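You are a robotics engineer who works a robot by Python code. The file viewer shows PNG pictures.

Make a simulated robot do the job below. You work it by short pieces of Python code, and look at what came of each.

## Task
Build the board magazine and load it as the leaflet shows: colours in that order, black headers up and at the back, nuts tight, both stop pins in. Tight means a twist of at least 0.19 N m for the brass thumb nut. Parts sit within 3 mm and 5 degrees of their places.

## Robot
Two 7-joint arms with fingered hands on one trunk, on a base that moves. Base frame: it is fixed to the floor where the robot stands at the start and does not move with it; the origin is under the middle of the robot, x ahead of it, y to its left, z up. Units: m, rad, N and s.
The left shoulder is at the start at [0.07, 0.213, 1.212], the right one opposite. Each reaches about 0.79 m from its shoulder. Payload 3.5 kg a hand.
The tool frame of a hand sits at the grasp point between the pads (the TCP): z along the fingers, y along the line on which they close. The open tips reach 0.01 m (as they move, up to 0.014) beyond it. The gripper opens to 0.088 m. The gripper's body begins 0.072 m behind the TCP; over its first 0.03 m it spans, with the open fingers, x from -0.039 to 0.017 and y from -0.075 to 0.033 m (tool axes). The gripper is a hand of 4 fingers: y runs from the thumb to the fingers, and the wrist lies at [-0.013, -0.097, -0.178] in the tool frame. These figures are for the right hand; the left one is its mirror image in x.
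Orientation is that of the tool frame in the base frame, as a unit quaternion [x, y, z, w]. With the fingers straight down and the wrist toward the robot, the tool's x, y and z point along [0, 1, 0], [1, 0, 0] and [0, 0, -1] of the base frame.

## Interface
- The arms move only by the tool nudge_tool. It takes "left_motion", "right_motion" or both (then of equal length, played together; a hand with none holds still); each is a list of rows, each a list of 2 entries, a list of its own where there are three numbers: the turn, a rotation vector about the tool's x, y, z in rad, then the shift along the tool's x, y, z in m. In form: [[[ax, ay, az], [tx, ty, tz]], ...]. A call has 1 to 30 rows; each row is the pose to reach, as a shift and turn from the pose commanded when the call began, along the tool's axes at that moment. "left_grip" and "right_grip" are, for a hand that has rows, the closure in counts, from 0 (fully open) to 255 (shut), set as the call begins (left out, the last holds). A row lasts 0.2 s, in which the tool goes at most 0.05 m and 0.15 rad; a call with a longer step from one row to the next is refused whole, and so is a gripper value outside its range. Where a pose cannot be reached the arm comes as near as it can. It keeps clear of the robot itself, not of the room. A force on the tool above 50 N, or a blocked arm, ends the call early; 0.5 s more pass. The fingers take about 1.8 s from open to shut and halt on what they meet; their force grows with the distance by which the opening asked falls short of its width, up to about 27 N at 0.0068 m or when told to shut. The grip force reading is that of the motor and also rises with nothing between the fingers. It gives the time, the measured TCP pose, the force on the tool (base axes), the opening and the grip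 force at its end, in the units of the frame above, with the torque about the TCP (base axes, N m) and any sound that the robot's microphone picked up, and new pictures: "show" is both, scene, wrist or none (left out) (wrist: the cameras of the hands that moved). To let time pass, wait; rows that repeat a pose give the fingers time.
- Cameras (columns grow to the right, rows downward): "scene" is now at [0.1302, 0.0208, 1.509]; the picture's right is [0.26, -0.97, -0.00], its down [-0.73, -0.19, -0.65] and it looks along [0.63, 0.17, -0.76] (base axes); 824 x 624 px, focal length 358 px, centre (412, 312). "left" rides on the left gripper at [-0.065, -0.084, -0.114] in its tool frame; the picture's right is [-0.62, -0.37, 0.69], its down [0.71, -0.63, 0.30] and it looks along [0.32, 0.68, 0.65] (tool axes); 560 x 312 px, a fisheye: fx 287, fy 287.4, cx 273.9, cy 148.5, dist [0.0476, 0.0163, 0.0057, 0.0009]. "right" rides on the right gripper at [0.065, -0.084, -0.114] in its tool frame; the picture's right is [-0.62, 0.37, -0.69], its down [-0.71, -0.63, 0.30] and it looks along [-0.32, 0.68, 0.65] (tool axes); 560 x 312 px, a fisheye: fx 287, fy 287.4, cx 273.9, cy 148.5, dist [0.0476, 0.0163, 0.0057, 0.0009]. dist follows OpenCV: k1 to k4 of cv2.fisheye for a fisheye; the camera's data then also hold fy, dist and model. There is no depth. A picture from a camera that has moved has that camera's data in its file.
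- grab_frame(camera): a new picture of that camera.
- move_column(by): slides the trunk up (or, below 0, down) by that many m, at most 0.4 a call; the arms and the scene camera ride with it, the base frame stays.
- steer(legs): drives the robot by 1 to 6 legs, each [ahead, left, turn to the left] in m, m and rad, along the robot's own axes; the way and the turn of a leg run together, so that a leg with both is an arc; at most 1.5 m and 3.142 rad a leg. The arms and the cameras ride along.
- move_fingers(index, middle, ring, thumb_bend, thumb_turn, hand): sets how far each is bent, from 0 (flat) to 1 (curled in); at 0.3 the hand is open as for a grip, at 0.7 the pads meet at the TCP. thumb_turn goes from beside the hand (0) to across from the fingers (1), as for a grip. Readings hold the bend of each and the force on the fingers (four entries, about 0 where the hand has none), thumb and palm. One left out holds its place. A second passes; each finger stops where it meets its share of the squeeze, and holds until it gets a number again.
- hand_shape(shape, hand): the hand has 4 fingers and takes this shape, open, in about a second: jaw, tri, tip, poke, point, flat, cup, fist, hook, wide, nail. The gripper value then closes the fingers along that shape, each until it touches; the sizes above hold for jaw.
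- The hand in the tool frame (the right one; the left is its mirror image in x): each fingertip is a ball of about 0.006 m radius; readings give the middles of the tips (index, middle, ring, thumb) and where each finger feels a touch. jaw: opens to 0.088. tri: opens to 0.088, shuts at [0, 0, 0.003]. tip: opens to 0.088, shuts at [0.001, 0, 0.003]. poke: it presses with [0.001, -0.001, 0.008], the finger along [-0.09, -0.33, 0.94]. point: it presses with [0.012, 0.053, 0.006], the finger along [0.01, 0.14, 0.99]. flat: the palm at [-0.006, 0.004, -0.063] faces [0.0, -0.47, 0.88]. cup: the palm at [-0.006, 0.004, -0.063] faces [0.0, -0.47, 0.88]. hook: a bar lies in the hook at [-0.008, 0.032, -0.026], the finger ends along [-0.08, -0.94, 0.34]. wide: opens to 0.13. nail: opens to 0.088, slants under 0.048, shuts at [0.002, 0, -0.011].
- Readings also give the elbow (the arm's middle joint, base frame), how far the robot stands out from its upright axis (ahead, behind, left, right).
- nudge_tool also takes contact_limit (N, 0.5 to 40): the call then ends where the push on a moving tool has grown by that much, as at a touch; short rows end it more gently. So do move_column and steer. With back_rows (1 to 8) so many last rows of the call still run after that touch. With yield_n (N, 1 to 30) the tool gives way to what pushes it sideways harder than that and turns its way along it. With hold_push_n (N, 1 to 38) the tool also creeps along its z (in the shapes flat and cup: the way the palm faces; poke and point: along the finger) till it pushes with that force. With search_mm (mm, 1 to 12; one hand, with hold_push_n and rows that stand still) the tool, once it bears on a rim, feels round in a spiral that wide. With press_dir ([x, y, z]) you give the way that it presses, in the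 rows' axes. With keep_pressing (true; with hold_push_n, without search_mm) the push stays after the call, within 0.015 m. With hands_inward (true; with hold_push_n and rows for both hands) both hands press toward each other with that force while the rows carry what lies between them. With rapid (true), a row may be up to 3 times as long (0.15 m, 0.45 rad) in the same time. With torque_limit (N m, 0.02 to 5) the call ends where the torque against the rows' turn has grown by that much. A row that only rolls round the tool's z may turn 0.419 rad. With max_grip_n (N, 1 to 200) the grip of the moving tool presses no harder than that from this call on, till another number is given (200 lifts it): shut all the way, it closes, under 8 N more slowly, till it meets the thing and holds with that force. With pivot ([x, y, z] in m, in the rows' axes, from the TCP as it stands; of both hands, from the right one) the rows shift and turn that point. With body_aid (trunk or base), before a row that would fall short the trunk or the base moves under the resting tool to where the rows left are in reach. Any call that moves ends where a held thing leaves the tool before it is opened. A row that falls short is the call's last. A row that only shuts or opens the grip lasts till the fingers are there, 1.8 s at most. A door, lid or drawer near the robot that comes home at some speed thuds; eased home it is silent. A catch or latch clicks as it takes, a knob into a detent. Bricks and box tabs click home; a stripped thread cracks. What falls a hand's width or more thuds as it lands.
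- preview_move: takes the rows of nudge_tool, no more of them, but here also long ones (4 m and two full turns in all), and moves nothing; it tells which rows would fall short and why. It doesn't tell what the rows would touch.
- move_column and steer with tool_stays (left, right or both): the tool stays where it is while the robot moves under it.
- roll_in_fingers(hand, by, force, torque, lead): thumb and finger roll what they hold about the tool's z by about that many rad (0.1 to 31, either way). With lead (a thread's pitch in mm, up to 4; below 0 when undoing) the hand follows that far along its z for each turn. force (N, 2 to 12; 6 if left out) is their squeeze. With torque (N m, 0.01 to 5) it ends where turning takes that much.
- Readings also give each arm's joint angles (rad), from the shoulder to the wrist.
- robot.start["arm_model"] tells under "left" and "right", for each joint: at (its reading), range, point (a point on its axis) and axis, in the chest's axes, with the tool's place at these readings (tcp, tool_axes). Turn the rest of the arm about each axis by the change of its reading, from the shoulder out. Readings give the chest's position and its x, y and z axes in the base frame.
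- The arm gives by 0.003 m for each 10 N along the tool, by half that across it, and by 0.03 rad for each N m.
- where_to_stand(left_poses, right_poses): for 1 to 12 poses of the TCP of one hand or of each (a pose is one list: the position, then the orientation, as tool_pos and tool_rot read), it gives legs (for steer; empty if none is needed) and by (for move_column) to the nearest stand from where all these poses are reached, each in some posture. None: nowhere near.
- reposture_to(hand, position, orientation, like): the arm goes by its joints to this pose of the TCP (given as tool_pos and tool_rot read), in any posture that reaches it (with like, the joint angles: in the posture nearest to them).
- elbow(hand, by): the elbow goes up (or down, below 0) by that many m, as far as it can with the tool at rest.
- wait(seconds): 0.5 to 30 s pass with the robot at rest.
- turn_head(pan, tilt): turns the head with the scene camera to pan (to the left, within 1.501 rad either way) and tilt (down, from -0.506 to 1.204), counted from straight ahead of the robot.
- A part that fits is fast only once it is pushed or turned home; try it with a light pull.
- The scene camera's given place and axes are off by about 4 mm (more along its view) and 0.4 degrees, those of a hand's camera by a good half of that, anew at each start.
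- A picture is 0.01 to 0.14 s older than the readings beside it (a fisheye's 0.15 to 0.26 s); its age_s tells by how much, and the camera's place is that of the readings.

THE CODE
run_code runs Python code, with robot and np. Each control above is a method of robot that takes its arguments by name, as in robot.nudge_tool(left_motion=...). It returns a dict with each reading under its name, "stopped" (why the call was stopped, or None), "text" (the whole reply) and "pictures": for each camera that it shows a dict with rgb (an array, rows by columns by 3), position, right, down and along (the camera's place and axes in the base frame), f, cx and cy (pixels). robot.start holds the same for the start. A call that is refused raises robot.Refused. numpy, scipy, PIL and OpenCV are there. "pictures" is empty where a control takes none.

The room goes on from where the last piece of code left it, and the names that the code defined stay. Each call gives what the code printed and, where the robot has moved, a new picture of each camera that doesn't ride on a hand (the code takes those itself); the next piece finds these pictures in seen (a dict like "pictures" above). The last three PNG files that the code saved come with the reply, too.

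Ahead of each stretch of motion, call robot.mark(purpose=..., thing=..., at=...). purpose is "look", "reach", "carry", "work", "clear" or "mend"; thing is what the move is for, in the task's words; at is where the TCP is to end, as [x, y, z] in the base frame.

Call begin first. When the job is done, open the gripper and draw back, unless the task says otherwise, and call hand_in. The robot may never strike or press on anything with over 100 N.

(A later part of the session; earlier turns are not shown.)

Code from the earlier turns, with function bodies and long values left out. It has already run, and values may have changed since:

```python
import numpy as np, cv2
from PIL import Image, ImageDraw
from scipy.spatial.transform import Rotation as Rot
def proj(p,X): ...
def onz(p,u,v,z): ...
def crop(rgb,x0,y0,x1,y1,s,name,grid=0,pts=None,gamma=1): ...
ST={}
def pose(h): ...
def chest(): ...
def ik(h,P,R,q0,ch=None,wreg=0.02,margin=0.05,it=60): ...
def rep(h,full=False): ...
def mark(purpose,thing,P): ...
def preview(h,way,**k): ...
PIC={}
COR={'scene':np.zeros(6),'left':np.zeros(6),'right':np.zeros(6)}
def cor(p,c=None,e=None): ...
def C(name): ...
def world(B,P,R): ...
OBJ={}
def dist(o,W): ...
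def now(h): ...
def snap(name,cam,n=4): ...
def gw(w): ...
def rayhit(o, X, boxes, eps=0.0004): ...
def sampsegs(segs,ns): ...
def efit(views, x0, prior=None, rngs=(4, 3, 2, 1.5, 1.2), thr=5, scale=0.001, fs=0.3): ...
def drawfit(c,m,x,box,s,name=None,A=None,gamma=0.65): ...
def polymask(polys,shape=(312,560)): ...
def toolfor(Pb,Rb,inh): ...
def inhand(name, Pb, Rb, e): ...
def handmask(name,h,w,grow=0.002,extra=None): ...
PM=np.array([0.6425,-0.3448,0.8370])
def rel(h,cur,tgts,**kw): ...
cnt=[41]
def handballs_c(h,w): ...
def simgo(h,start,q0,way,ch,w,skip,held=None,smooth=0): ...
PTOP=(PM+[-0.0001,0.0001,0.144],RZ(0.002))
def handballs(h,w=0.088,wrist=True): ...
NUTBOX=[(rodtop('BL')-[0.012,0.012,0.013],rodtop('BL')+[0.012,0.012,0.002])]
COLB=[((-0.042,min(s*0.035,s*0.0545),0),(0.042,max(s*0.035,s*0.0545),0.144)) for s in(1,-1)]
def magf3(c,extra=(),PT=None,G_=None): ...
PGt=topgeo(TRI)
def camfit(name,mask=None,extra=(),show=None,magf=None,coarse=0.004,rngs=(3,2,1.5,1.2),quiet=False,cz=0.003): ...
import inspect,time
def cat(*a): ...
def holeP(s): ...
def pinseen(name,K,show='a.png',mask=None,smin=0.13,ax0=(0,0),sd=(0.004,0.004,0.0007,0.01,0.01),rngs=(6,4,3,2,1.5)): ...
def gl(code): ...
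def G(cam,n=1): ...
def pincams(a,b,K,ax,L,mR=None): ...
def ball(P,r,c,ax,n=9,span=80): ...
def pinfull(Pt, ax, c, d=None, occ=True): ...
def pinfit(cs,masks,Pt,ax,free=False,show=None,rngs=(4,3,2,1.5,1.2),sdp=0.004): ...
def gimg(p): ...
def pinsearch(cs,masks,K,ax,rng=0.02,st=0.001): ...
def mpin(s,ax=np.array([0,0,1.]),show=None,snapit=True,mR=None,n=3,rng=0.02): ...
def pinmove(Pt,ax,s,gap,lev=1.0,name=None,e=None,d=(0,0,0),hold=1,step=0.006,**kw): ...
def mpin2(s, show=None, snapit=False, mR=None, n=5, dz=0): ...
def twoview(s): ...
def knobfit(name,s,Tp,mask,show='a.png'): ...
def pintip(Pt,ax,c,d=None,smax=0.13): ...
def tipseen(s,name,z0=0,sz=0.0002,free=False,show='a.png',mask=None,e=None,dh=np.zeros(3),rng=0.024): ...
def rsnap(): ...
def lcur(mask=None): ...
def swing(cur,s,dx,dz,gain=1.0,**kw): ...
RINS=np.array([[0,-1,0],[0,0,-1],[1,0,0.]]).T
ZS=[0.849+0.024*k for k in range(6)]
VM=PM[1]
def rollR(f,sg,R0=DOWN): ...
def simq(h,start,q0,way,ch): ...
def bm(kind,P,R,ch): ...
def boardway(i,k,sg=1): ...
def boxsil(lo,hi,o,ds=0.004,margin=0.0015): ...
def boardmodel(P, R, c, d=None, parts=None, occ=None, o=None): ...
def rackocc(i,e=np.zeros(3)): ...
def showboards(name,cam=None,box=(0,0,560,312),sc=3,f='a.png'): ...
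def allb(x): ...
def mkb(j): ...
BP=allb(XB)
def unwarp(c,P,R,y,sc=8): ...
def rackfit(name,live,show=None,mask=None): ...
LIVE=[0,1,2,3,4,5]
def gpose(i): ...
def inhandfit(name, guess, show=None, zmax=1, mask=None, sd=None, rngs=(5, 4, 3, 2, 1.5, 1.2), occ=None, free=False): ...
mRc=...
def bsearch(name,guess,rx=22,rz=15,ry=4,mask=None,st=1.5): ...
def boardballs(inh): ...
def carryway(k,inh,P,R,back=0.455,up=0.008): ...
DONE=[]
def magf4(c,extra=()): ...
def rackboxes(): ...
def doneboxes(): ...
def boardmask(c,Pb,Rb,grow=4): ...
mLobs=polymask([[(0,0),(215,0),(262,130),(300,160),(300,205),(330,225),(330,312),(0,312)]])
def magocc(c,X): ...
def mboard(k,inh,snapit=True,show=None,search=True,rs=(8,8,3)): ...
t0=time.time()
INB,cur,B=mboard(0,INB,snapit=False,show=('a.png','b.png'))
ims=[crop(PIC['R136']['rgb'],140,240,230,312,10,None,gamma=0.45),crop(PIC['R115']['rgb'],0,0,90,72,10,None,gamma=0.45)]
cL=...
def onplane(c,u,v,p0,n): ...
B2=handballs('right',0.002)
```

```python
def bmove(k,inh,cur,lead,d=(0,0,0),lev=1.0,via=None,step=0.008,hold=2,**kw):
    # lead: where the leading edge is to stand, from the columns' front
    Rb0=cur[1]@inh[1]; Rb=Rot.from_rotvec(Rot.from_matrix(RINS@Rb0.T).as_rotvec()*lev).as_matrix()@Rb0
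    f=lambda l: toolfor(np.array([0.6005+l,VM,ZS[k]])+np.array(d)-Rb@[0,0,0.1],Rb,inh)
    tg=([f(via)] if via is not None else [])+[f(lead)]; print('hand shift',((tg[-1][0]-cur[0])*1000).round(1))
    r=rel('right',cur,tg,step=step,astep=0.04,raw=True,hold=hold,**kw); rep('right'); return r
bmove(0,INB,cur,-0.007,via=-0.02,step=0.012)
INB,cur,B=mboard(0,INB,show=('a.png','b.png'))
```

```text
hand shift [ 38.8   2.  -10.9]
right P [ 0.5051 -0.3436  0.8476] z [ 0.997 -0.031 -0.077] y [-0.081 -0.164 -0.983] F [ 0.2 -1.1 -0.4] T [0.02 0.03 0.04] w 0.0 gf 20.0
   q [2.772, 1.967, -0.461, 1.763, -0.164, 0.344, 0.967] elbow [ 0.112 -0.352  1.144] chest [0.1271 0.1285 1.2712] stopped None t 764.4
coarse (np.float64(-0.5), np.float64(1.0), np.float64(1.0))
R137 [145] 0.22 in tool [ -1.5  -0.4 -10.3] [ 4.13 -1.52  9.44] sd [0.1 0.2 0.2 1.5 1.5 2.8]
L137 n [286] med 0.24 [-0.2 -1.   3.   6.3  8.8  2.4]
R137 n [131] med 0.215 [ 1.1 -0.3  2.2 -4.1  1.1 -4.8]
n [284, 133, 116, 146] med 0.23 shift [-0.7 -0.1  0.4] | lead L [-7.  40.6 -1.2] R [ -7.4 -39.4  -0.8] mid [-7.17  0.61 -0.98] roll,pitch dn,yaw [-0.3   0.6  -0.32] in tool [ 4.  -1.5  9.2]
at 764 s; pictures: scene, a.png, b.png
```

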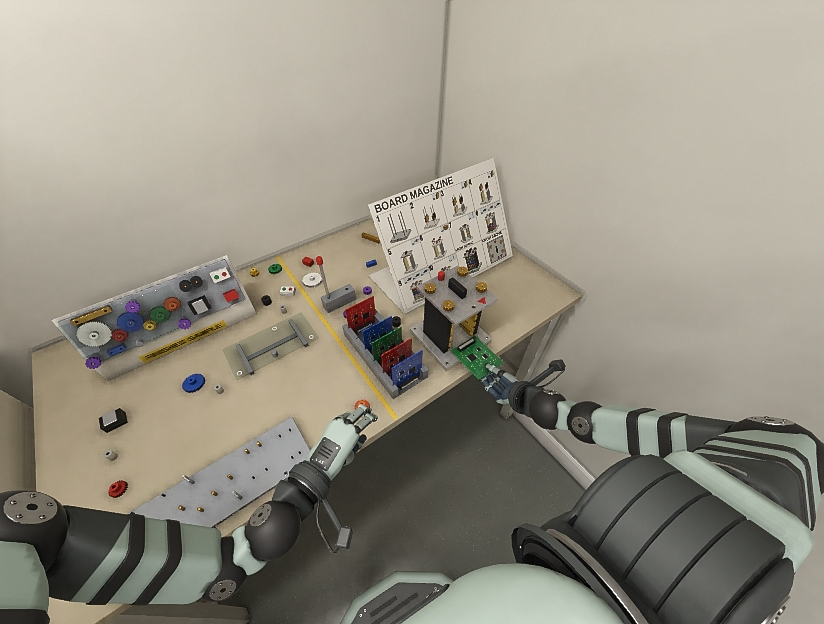

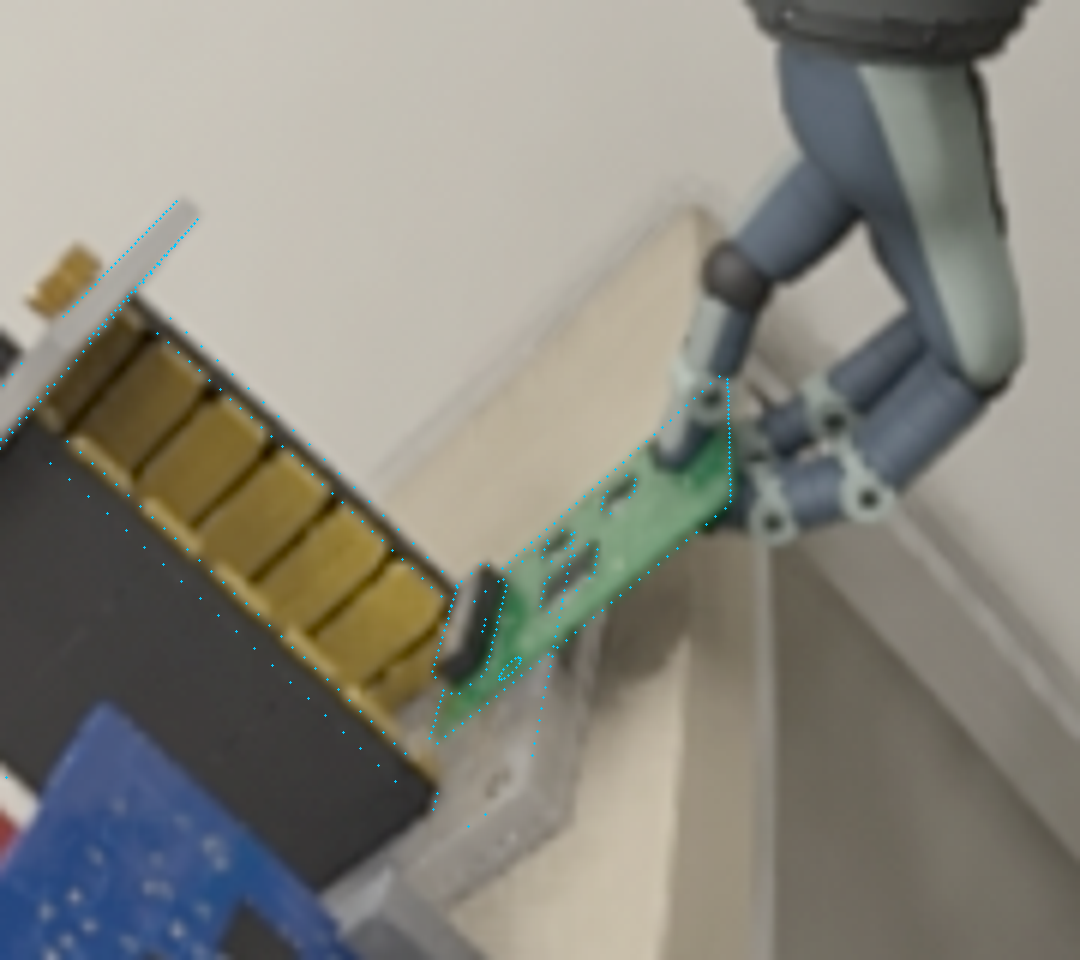

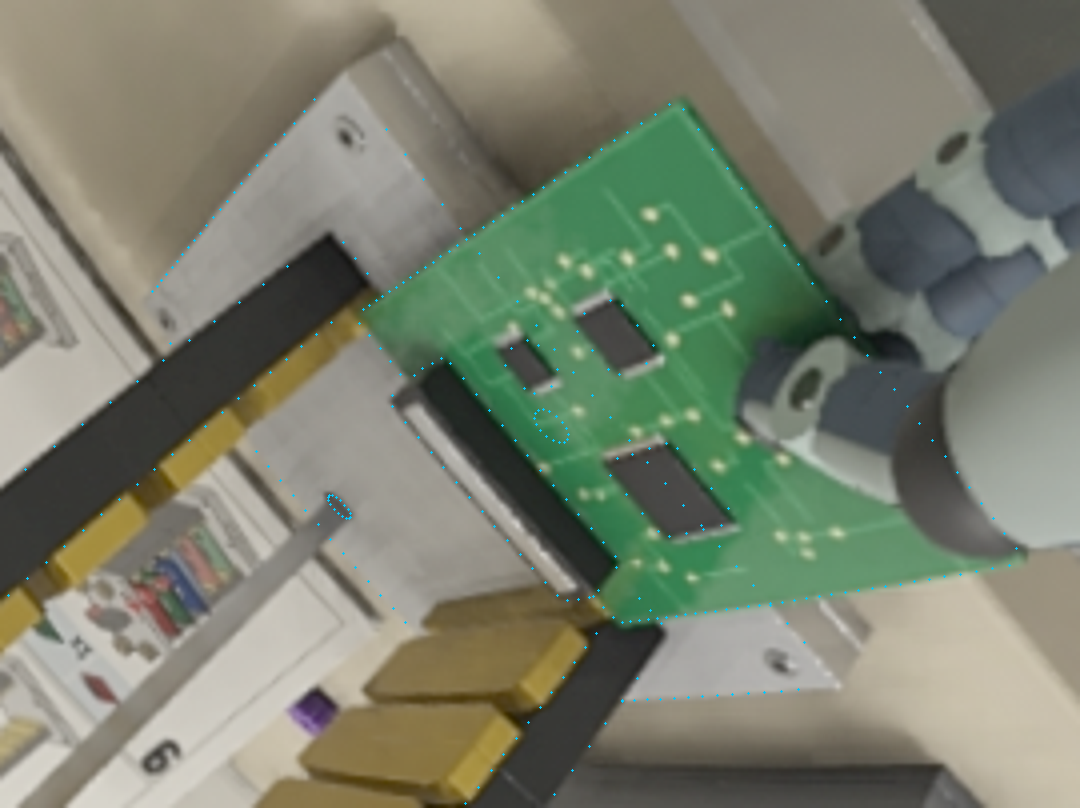

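```python
import inspect
INB,cur,B=mboard(0,INB,show=('a.png','b.png'))
print(cur[0], pose('right')[0])
from PIL import Image
im=np.vstack([PIC['L%d'%cnt[0]]['rgb'],PIC['R%d'%cnt[0]]['rgb']]); Image.fromarray(im.astype(np.uint8)).resize((1120,1248)).save('c.png')
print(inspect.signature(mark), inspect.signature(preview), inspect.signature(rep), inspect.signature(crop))
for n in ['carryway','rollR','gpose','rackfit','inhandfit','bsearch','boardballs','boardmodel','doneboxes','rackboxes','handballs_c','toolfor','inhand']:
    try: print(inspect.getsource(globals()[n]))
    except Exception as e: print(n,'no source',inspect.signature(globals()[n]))
```

```text
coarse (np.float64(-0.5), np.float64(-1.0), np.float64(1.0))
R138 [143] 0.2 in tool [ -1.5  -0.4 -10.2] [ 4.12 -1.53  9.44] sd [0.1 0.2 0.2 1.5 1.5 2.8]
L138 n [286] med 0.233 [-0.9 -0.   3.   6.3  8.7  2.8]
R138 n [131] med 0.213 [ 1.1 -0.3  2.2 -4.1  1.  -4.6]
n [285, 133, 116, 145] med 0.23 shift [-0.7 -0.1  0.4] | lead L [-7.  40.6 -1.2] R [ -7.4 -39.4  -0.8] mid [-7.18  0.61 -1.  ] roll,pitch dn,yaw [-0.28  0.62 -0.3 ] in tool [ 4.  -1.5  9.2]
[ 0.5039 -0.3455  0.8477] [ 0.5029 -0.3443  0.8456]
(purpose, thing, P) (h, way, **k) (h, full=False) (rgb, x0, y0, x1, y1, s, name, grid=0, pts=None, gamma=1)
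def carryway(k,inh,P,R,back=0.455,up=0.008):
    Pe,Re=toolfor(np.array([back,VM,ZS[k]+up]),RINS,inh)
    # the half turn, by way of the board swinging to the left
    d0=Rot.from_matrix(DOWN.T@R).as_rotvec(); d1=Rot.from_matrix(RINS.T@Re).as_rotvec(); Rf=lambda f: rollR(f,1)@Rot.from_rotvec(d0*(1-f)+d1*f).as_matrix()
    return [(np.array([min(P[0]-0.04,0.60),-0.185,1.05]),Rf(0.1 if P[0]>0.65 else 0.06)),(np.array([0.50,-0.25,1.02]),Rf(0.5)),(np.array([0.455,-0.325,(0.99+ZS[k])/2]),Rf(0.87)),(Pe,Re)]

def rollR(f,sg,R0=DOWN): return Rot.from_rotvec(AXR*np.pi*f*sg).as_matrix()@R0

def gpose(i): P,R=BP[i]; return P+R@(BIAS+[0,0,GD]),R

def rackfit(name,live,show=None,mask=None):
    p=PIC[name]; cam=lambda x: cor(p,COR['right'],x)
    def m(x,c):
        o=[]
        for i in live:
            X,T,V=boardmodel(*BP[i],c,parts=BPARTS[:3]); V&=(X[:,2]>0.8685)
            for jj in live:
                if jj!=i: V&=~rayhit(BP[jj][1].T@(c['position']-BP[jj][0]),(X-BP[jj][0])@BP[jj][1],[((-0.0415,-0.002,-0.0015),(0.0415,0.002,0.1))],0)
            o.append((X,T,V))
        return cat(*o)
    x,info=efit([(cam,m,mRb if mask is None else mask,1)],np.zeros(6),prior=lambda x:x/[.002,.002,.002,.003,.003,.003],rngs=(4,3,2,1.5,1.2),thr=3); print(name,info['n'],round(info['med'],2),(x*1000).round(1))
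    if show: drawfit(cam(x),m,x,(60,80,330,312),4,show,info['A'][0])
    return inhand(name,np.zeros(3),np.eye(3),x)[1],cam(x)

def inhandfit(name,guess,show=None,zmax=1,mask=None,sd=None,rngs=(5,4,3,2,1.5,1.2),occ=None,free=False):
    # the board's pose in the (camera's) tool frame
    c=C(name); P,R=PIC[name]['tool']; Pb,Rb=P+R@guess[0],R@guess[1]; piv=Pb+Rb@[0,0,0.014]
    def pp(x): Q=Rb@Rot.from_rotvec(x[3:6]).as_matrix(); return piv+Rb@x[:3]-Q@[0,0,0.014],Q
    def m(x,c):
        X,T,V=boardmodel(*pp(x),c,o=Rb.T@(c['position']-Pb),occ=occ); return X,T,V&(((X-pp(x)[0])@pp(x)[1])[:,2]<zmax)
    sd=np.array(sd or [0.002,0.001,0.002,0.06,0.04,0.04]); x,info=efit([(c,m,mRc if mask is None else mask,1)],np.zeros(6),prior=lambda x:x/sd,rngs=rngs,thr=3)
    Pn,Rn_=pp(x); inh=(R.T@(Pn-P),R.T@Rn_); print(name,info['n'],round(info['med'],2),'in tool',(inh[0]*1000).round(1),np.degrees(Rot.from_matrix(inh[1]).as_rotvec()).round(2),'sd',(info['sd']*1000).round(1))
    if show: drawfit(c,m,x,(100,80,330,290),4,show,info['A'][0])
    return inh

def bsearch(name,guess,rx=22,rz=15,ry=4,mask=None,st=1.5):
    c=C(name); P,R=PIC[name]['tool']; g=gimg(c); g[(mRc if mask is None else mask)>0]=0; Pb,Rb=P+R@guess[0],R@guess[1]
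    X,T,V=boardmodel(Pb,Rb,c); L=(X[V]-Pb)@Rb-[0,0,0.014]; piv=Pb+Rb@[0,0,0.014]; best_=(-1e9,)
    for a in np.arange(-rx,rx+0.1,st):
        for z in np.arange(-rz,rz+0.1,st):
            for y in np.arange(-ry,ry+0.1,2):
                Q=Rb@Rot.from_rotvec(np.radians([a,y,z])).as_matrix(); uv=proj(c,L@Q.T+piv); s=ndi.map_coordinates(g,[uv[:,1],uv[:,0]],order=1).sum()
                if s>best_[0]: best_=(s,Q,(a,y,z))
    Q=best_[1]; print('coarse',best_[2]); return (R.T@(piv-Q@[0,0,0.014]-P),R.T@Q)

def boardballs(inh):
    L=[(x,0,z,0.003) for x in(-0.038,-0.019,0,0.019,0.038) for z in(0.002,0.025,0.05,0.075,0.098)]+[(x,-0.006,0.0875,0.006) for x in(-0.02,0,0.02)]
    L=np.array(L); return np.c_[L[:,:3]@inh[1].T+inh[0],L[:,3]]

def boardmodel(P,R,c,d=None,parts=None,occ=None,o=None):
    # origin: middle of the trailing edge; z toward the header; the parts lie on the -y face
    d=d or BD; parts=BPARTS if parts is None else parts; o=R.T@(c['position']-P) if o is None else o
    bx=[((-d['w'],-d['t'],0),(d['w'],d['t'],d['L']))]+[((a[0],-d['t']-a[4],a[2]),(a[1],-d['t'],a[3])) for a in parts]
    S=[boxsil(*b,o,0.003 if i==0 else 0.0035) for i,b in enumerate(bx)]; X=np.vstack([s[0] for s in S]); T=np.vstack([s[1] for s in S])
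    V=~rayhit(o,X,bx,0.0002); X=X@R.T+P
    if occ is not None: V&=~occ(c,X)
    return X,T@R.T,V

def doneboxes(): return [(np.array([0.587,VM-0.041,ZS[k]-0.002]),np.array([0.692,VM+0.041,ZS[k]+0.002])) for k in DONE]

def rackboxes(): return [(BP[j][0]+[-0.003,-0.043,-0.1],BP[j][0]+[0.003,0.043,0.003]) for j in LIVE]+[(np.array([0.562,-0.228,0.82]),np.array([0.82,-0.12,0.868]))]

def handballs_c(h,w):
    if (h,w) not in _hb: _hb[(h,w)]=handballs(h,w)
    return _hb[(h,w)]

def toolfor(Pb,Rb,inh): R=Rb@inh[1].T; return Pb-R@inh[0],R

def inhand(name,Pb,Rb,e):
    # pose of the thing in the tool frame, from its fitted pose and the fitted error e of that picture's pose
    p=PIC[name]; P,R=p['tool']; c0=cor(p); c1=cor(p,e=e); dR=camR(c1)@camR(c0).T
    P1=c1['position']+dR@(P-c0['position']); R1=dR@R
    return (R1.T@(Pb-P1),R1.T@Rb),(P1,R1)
at 764 s; pictures: a.png, b.png, c.png
```

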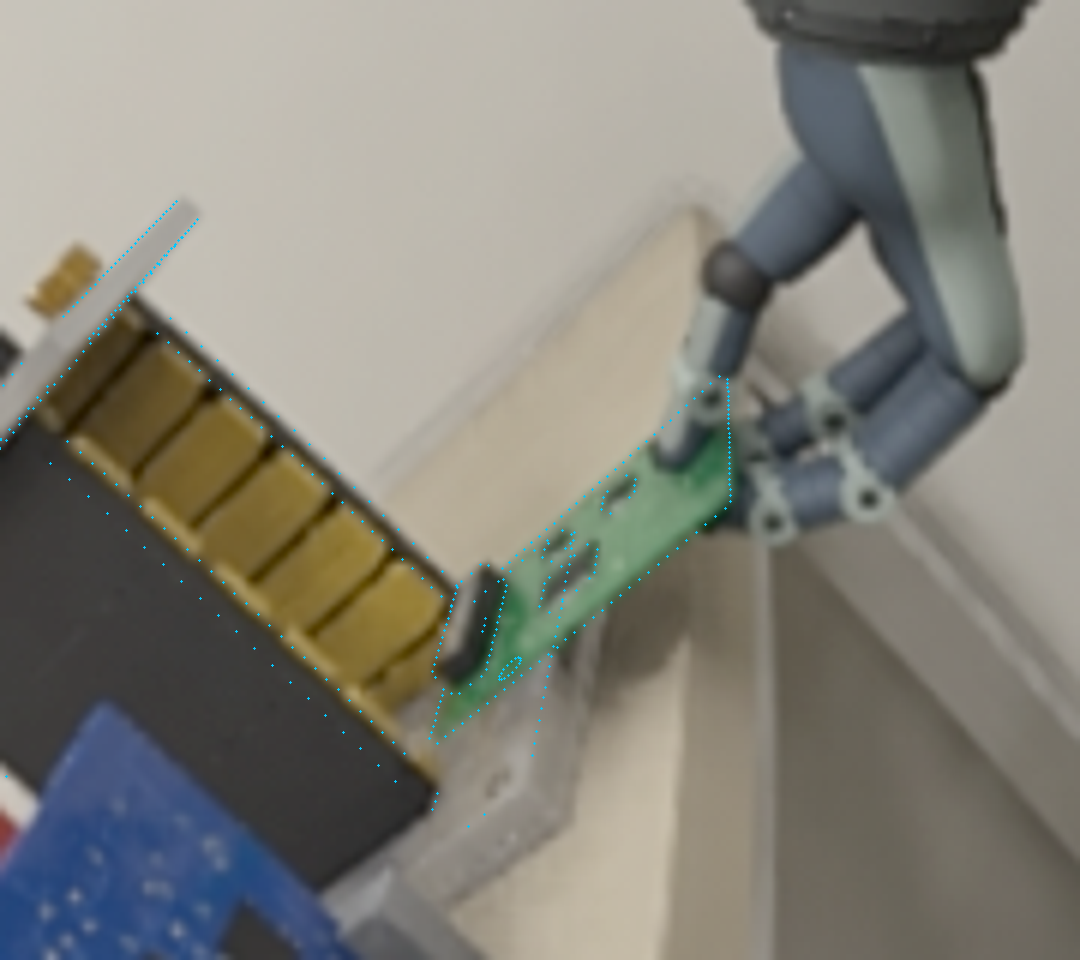

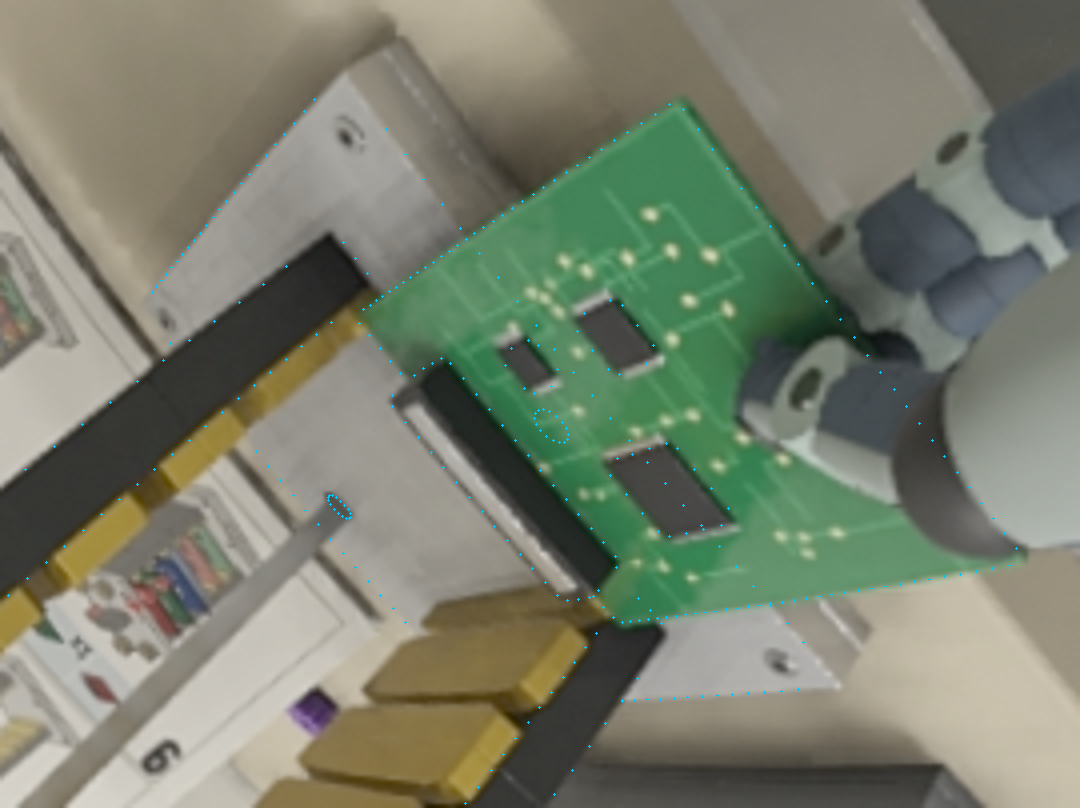

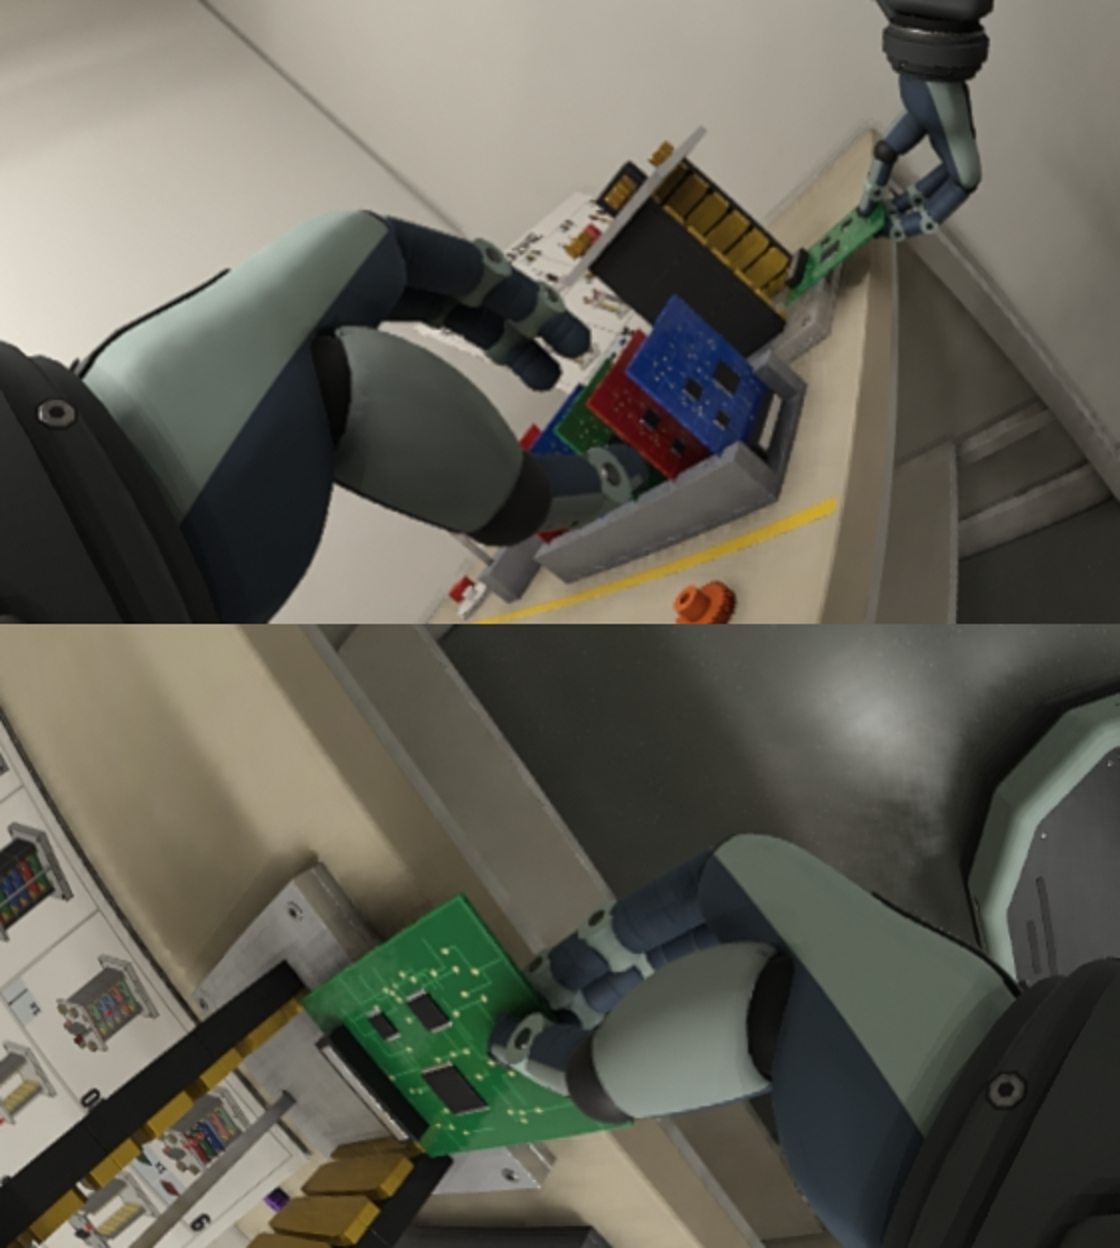

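```python
mark('carry','green board',np.array([0.534,-0.346,0.8487]))
r=bmove(0,INB,cur,0.023,via=0.002,step=0.004,contact_limit=3)
print(r['stopped']); print(r['text'][:900])
INB,cur,B=mboard(0,INB,show=('a.png','b.png'))
print(cur[0])
```

```text
hand shift [30.2 -1.1  0. ]
right P [ 0.5349 -0.3466  0.8487] z [ 0.998 -0.022 -0.064] y [-0.067 -0.159 -0.985] F [ 1.2  0.5 -0.2] T [0.01 0.04 0.01] w 0.0 gf 20.1
   q [2.838, 2.094, -0.333, 1.689, 0.005, 0.328, 0.883] elbow [ 0.113 -0.334  1.116] chest [0.127  0.1286 1.2714] stopped None t 766.6
None
time: 766.6
left_tool_pos: [0.4773, 0.1547, 0.9509]
left_tool_rot: [0.85, 0.355, 0.151, 0.36]
left_wrist_force: [-0.5, -0.1, -0.1]
left_mean force: [-0.13, 0.22, -0.07]
left_wrist_torque: [-0.02, -0.01, 0.01]
left_gripper_width: 0.0286
left_finger_force: 0.0
left_shape: tri
left_bend: [0.56, 0.56, 0.95, 0.57, 1.0]
left_finger forces: [0.0, 0.0, 0.1, 0.1, 0.1, 0.1]
left_fingertips: [[-0.007, 0.0207, 0.0029], [0.0078, 0.0207, 0.004], [0.021, -0.0064, -0.0473], [-0.0001, -0.0213, 0.002]]
left_joint angles: [1.332, 0.202, 0.525, 1.868, -1.183, 0.506, -2.075]
left_elbow: [0.3537, 0.4952, 1.1805]
right_tool_pos: [0.6217, -0.1406, 0.8487]
right_tool_rot: [0.626, -0.375, 0.441, -0.523]
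right_wrist_force: [0.9, 0.9, -0.2]
right_mean force: [0.16, 0.06, -0.7]
right_wrist_torque: [0.0, 0.04, 0.01]
right_gripper_width: 0.0
right_finger_force: 20.1
right_shape: jaw
right_bend: [0.7, 0.71, 0.71, 0.71,
coarse (np.float64(-0.5), np.float64(-1.0), np.float64(-0.5))
R139 [128] 0.22 in tool [ -1.   -1.1 -10.3] [ 3.27 -2.34  8.8 ] sd [0.1 0.2 0.3 1.6 2.1 3.7]
L139 n [278] med 0.258 [ 0.2 -2.2  4.1  9.   9.6  3.4]
R139 n [128] med 0.188 [ 1.7 -0.9  1.5 -4.2  0.1 -4.1]
n [278, 129, 91, 127] med 0.24 shift [-0.4 -0.1  0.1] | lead L [23.2 39.1 -0.8] R [ 24.5 -40.9  -0.1] mid [23.8  -0.87 -0.47] roll,pitch dn,yaw [-0.49  0.83  0.93] in tool [ 3.2 -2.3  8.7]
[ 0.5347 -0.3487  0.8482]
at 767 s; pictures: scene, a.png, b.png
```

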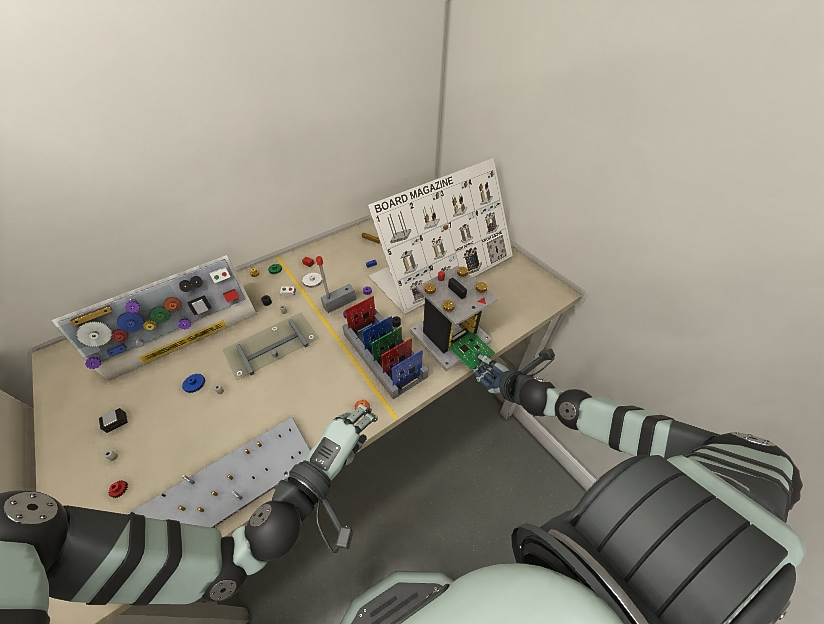

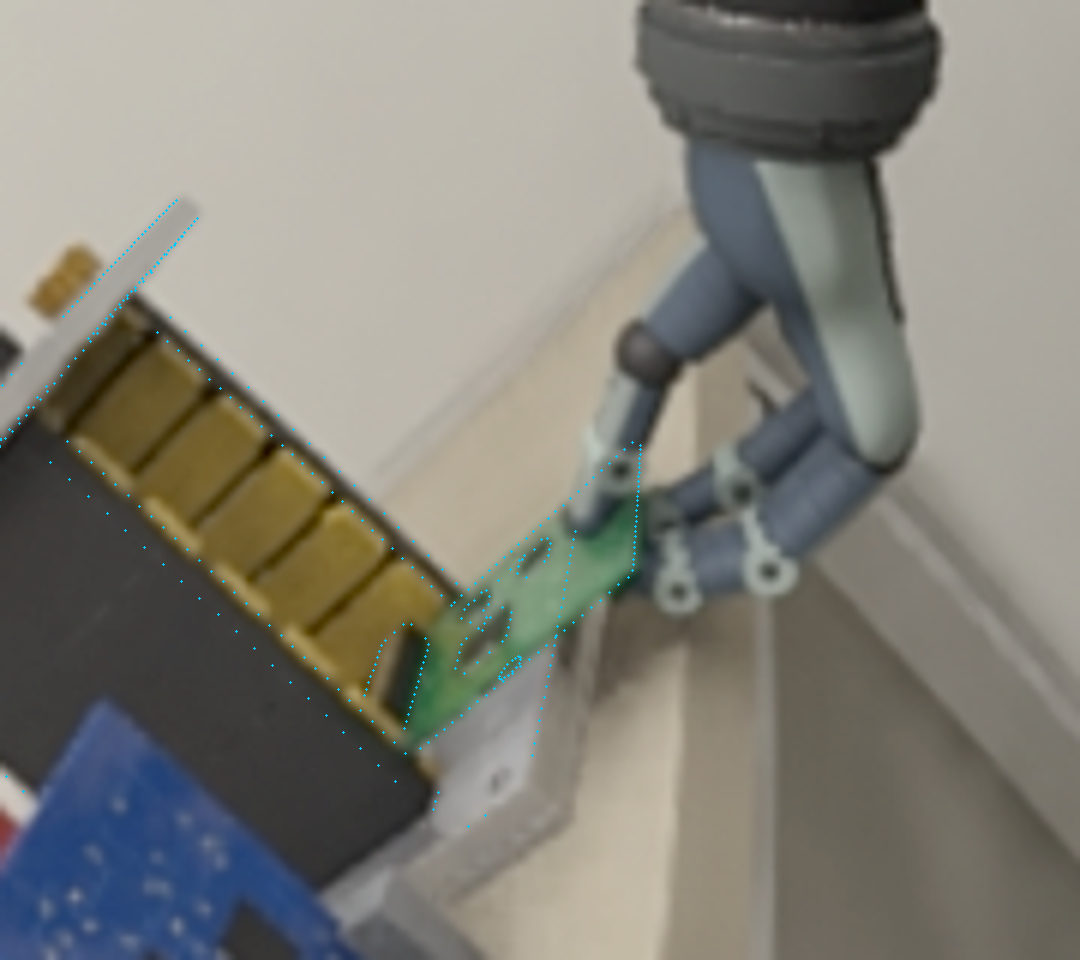

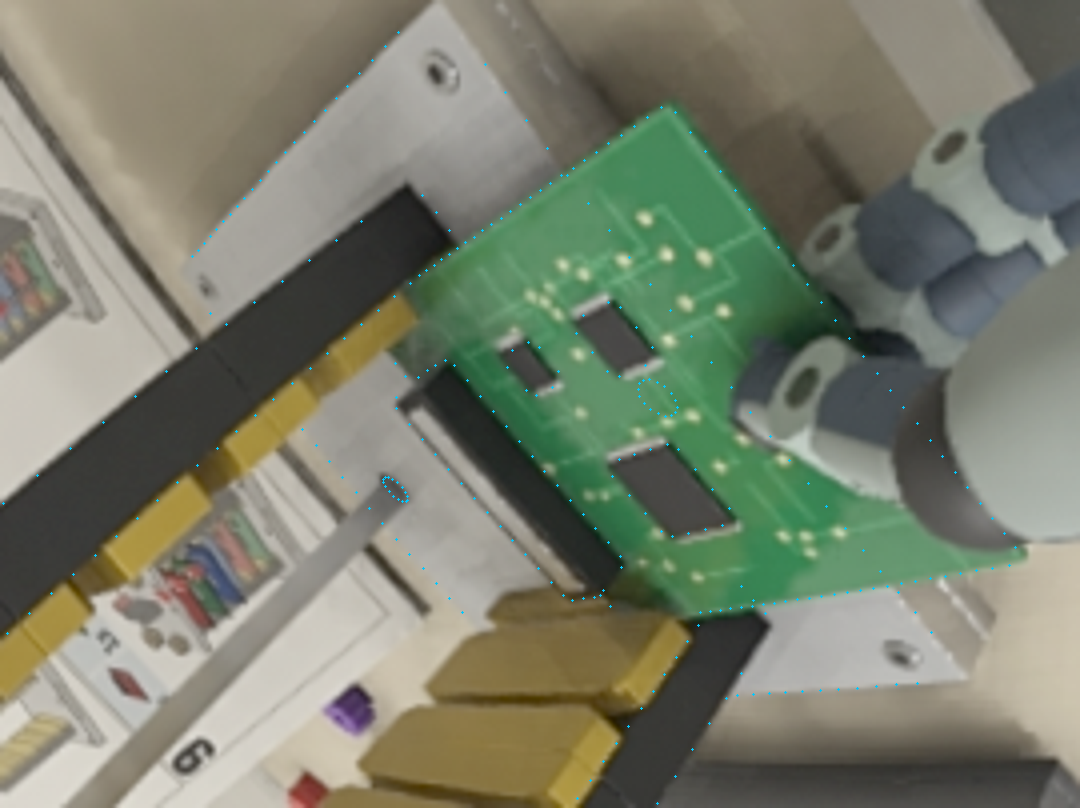

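```python
print(list(OBJ.keys()))
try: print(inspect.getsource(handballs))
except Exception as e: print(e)
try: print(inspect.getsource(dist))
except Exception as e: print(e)
for k,o in OBJ.items(): print(k,o if len(str(o))<200 else str(o)[:200])
print(RINS)
print(handballs_c('right',0.014).round(4))
```

```text
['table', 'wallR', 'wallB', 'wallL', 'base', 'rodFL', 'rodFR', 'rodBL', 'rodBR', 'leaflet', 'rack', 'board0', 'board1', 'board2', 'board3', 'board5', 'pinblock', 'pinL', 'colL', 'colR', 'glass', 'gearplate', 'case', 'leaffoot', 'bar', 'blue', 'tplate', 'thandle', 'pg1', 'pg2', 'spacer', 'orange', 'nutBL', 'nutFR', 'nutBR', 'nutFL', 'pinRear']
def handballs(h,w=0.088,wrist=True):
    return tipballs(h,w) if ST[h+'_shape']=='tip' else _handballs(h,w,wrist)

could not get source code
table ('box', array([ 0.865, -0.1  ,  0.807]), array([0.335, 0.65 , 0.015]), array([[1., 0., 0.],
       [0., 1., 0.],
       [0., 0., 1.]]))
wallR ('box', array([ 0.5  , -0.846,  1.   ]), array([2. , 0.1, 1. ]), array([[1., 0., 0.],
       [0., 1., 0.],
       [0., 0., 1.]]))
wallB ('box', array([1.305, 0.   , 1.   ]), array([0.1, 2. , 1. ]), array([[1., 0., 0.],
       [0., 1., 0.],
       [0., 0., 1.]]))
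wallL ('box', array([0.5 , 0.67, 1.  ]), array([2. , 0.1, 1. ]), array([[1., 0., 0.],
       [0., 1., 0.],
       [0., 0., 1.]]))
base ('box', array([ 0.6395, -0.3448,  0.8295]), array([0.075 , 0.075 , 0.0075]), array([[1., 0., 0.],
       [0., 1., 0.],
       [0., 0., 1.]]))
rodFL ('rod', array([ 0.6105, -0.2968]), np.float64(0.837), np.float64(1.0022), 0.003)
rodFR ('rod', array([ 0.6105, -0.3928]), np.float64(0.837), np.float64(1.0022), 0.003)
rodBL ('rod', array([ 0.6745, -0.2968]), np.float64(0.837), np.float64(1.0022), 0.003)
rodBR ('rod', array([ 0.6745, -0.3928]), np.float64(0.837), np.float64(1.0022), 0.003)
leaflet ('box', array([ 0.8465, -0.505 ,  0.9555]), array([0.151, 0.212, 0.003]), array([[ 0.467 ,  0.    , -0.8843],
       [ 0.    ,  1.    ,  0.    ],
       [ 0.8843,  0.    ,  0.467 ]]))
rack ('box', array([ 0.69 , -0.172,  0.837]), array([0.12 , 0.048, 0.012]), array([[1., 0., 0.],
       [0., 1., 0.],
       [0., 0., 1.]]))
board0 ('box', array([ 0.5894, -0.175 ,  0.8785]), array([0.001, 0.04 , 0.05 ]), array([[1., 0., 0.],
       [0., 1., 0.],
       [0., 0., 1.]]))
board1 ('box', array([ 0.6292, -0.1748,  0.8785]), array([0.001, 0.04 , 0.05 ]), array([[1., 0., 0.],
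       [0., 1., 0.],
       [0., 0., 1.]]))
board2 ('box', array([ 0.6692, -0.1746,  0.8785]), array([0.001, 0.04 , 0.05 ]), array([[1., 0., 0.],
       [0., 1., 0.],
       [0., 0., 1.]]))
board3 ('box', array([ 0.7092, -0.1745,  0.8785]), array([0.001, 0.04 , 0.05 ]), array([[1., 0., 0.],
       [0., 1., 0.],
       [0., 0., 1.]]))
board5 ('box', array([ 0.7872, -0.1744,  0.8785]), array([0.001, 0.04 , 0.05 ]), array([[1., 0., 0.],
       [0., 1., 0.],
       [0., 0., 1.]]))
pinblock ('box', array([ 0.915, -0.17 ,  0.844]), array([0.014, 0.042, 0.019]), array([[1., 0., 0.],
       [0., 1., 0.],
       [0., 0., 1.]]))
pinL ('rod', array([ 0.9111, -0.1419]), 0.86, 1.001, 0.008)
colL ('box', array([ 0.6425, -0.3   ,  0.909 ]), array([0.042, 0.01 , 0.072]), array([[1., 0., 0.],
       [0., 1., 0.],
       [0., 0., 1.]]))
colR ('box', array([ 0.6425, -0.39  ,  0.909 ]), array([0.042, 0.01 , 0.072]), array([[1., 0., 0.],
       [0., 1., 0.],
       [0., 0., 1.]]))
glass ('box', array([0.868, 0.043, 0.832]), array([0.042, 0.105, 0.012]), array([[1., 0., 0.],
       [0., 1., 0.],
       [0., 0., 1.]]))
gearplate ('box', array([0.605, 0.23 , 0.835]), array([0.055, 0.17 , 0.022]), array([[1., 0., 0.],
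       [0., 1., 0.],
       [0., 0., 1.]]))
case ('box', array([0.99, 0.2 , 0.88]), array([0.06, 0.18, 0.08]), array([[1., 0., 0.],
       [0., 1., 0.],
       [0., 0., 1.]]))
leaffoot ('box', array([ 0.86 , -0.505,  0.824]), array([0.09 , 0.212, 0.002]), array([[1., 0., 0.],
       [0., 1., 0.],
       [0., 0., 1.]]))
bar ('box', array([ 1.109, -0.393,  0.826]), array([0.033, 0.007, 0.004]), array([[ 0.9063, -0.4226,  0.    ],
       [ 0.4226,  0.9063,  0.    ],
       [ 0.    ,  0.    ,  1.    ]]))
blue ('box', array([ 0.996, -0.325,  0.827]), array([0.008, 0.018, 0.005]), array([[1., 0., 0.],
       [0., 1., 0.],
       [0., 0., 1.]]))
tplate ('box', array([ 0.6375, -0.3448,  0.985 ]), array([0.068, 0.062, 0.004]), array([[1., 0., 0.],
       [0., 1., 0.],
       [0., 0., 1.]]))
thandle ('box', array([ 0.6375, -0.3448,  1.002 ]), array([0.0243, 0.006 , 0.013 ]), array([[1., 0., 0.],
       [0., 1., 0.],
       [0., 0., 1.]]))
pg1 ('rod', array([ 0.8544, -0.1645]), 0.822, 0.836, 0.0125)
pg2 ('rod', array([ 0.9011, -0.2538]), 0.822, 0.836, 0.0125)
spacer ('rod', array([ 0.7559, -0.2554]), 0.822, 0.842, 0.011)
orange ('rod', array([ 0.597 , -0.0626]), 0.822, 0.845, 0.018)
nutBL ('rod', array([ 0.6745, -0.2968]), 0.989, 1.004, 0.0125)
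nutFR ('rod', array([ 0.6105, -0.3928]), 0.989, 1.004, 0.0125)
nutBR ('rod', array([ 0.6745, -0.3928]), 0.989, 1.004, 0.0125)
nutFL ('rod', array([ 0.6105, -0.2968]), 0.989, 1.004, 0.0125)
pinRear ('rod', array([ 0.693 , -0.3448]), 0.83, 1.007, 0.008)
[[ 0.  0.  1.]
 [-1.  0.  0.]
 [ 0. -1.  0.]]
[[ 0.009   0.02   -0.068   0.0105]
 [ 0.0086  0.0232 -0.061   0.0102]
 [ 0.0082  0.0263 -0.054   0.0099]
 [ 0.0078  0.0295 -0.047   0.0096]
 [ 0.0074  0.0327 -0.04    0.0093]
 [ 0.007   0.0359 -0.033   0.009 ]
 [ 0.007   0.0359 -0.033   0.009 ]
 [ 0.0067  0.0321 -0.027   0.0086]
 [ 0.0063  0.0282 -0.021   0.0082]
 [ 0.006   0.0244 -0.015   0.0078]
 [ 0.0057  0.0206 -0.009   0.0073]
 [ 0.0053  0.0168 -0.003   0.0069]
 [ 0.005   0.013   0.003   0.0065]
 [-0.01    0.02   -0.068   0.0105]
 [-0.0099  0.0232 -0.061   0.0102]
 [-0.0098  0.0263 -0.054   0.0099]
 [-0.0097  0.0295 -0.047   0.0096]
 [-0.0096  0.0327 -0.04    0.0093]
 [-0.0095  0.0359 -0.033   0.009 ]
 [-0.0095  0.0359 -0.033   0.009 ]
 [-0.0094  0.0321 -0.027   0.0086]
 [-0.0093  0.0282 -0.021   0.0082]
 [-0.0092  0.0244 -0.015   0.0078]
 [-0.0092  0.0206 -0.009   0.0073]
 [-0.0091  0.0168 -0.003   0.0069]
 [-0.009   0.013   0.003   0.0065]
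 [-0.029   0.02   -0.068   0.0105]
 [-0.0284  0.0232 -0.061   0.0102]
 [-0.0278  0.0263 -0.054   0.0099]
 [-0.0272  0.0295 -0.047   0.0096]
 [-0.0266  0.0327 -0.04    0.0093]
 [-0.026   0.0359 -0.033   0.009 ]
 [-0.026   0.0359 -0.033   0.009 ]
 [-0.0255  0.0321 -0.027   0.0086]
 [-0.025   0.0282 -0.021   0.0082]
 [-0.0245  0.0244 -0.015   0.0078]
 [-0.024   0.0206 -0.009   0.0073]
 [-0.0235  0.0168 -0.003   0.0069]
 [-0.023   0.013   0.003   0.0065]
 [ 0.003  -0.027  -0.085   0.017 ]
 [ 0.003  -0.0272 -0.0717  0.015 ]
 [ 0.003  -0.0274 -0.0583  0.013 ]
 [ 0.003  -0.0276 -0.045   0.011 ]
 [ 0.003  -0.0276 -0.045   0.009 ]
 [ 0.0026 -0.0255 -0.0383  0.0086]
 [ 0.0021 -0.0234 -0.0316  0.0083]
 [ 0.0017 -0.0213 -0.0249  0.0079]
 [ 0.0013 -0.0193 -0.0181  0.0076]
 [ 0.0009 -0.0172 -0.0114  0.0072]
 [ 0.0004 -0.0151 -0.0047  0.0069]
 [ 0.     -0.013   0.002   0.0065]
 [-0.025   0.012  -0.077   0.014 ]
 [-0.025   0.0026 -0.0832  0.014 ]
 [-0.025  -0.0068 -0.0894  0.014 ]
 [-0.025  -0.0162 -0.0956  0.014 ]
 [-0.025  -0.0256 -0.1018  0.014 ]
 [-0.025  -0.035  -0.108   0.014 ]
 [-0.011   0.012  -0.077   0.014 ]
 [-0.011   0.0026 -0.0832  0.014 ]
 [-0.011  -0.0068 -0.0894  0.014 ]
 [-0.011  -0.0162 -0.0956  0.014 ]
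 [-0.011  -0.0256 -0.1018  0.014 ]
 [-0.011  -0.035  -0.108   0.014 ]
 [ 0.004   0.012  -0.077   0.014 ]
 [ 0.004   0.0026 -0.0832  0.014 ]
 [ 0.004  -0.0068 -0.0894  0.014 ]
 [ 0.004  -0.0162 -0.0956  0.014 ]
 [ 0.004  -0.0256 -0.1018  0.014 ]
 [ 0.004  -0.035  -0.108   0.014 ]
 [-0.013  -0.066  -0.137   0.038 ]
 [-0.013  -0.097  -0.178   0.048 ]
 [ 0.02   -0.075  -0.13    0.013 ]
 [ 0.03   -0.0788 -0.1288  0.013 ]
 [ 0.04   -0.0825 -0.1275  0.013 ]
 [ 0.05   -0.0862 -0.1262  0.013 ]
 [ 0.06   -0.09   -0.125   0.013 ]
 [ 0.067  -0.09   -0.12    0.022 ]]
at 767 s; pictures: none, as the robot has not moved
```

```python
for w in (0.0,0.008,0.010,0.012,0.014):
    W=world(handballs_c('right',w),*cur); d=dist(OBJ['table'],W); print(w,d.min().round(4),handballs_c('right',w)[d.argmin()].round(3))
def pitchR(deg,R=RINS): return Rot.from_rotvec([0,np.radians(deg),0]).as_matrix()@R
print(pitchR(28))
FT=lambda w: np.array([-0.002,0.006+w/2,0.003])
def fpose(u,z,deg,w,v=VM): R=pitchR(deg); return np.array([u,v,z])-R@FT(w),R
w=0.012
print(cur[0]+cur[1]@FT(w))
way=[fpose(0.512,0.837,12,w),fpose(0.511,0.846,28,w),fpose(0.55,0.849,28,w),fpose(0.583,0.849,28,w)]
q0=ST['right_joint angles']
print(simgo('right',cur,q0,way,chest(),w,[])[:4])
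```

```text
0.0 0.0023 [-0.024  0.018 -0.012  0.008]
0.008 -0.0003 [-0.024  0.018 -0.009  0.007]
0.01 -0.0008 [-0.024  0.019 -0.009  0.007]
0.012 -0.0012 [-0.024  0.02  -0.009  0.007]
0.014 -0.0015 [-0.024  0.021 -0.009  0.007]
[[ 0.     -0.4695  0.8829]
 [-1.      0.      0.    ]
 [ 0.     -0.8829 -0.4695]]
[ 0.5369 -0.3488  0.8358]
(array([ 2.9171,  1.9927, -0.1461,  1.6828,  0.7815,  0.3322,  1.3251]), np.float64(0.1162), np.float64(0.05), {'table': (0.005, 0.1, [-0.02, 0.02, -0.0]), 'base': (0.003, 1.0, [0.01, 0.02, -0.01]), 'colL': (0.016, 1.0, [-0.02, 0.01, 0.0]), 'colR': (0.027, 1.0, [0.0, 0.01, 0.0]), 'rodFL': (0.029, 1.0, [-0.02, 0.01, 0.0]), 'rodFR': (0.04, 1.0, [0.0, -0.01, 0.0]), 'tplate': (0.026, 1.0, [0.07, -0.09, -0.12]), 'nutFR': (0.056, 1.0, [0.07, -0.09, -0.12]), 'nutFL': (0.07, 1.0, [-0.01, -0.07, -0.14])})
at 767 s; pictures: none, as the robot has not moved
```

```python
am=robot.start['arm_model']['right']
print([j['range'] for j in am['joints']] if 'joints' in am else am)
print(q0)
r=preview('right',way); print(r if isinstance(r,str) else (r['text'] if r else r))
for P,R in [cur]+way:
    q,ep,er,pts=ik('right',P,R,np.array(q0),chest()); print(q.round(2),round(ep,4),round(er,3))
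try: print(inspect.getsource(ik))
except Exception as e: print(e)
```

```text
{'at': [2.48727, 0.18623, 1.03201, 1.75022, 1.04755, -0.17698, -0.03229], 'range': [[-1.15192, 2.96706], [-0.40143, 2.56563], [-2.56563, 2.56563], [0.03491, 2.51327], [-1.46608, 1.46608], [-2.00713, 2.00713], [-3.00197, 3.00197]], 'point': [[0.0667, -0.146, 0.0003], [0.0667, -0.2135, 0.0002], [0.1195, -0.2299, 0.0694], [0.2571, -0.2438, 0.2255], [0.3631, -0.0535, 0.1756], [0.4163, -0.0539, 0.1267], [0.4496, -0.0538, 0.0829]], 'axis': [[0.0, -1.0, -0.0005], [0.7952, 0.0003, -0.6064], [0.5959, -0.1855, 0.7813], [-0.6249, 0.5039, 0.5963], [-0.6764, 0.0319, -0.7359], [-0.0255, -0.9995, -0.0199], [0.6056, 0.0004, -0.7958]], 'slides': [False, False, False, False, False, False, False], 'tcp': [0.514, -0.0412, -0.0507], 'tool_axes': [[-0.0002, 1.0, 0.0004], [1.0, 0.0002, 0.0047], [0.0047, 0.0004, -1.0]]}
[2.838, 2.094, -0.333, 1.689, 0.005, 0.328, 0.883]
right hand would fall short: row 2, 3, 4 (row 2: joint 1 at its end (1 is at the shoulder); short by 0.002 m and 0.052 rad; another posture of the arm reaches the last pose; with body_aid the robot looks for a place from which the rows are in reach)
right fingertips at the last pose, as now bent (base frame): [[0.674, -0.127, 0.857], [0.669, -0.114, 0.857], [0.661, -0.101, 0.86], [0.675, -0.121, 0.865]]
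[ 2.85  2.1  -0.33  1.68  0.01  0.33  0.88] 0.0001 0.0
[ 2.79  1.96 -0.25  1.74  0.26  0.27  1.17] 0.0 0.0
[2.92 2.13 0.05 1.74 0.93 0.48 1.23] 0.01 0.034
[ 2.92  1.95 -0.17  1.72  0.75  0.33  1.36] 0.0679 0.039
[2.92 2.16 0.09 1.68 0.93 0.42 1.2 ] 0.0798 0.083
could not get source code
at 767 s; pictures: scene
```

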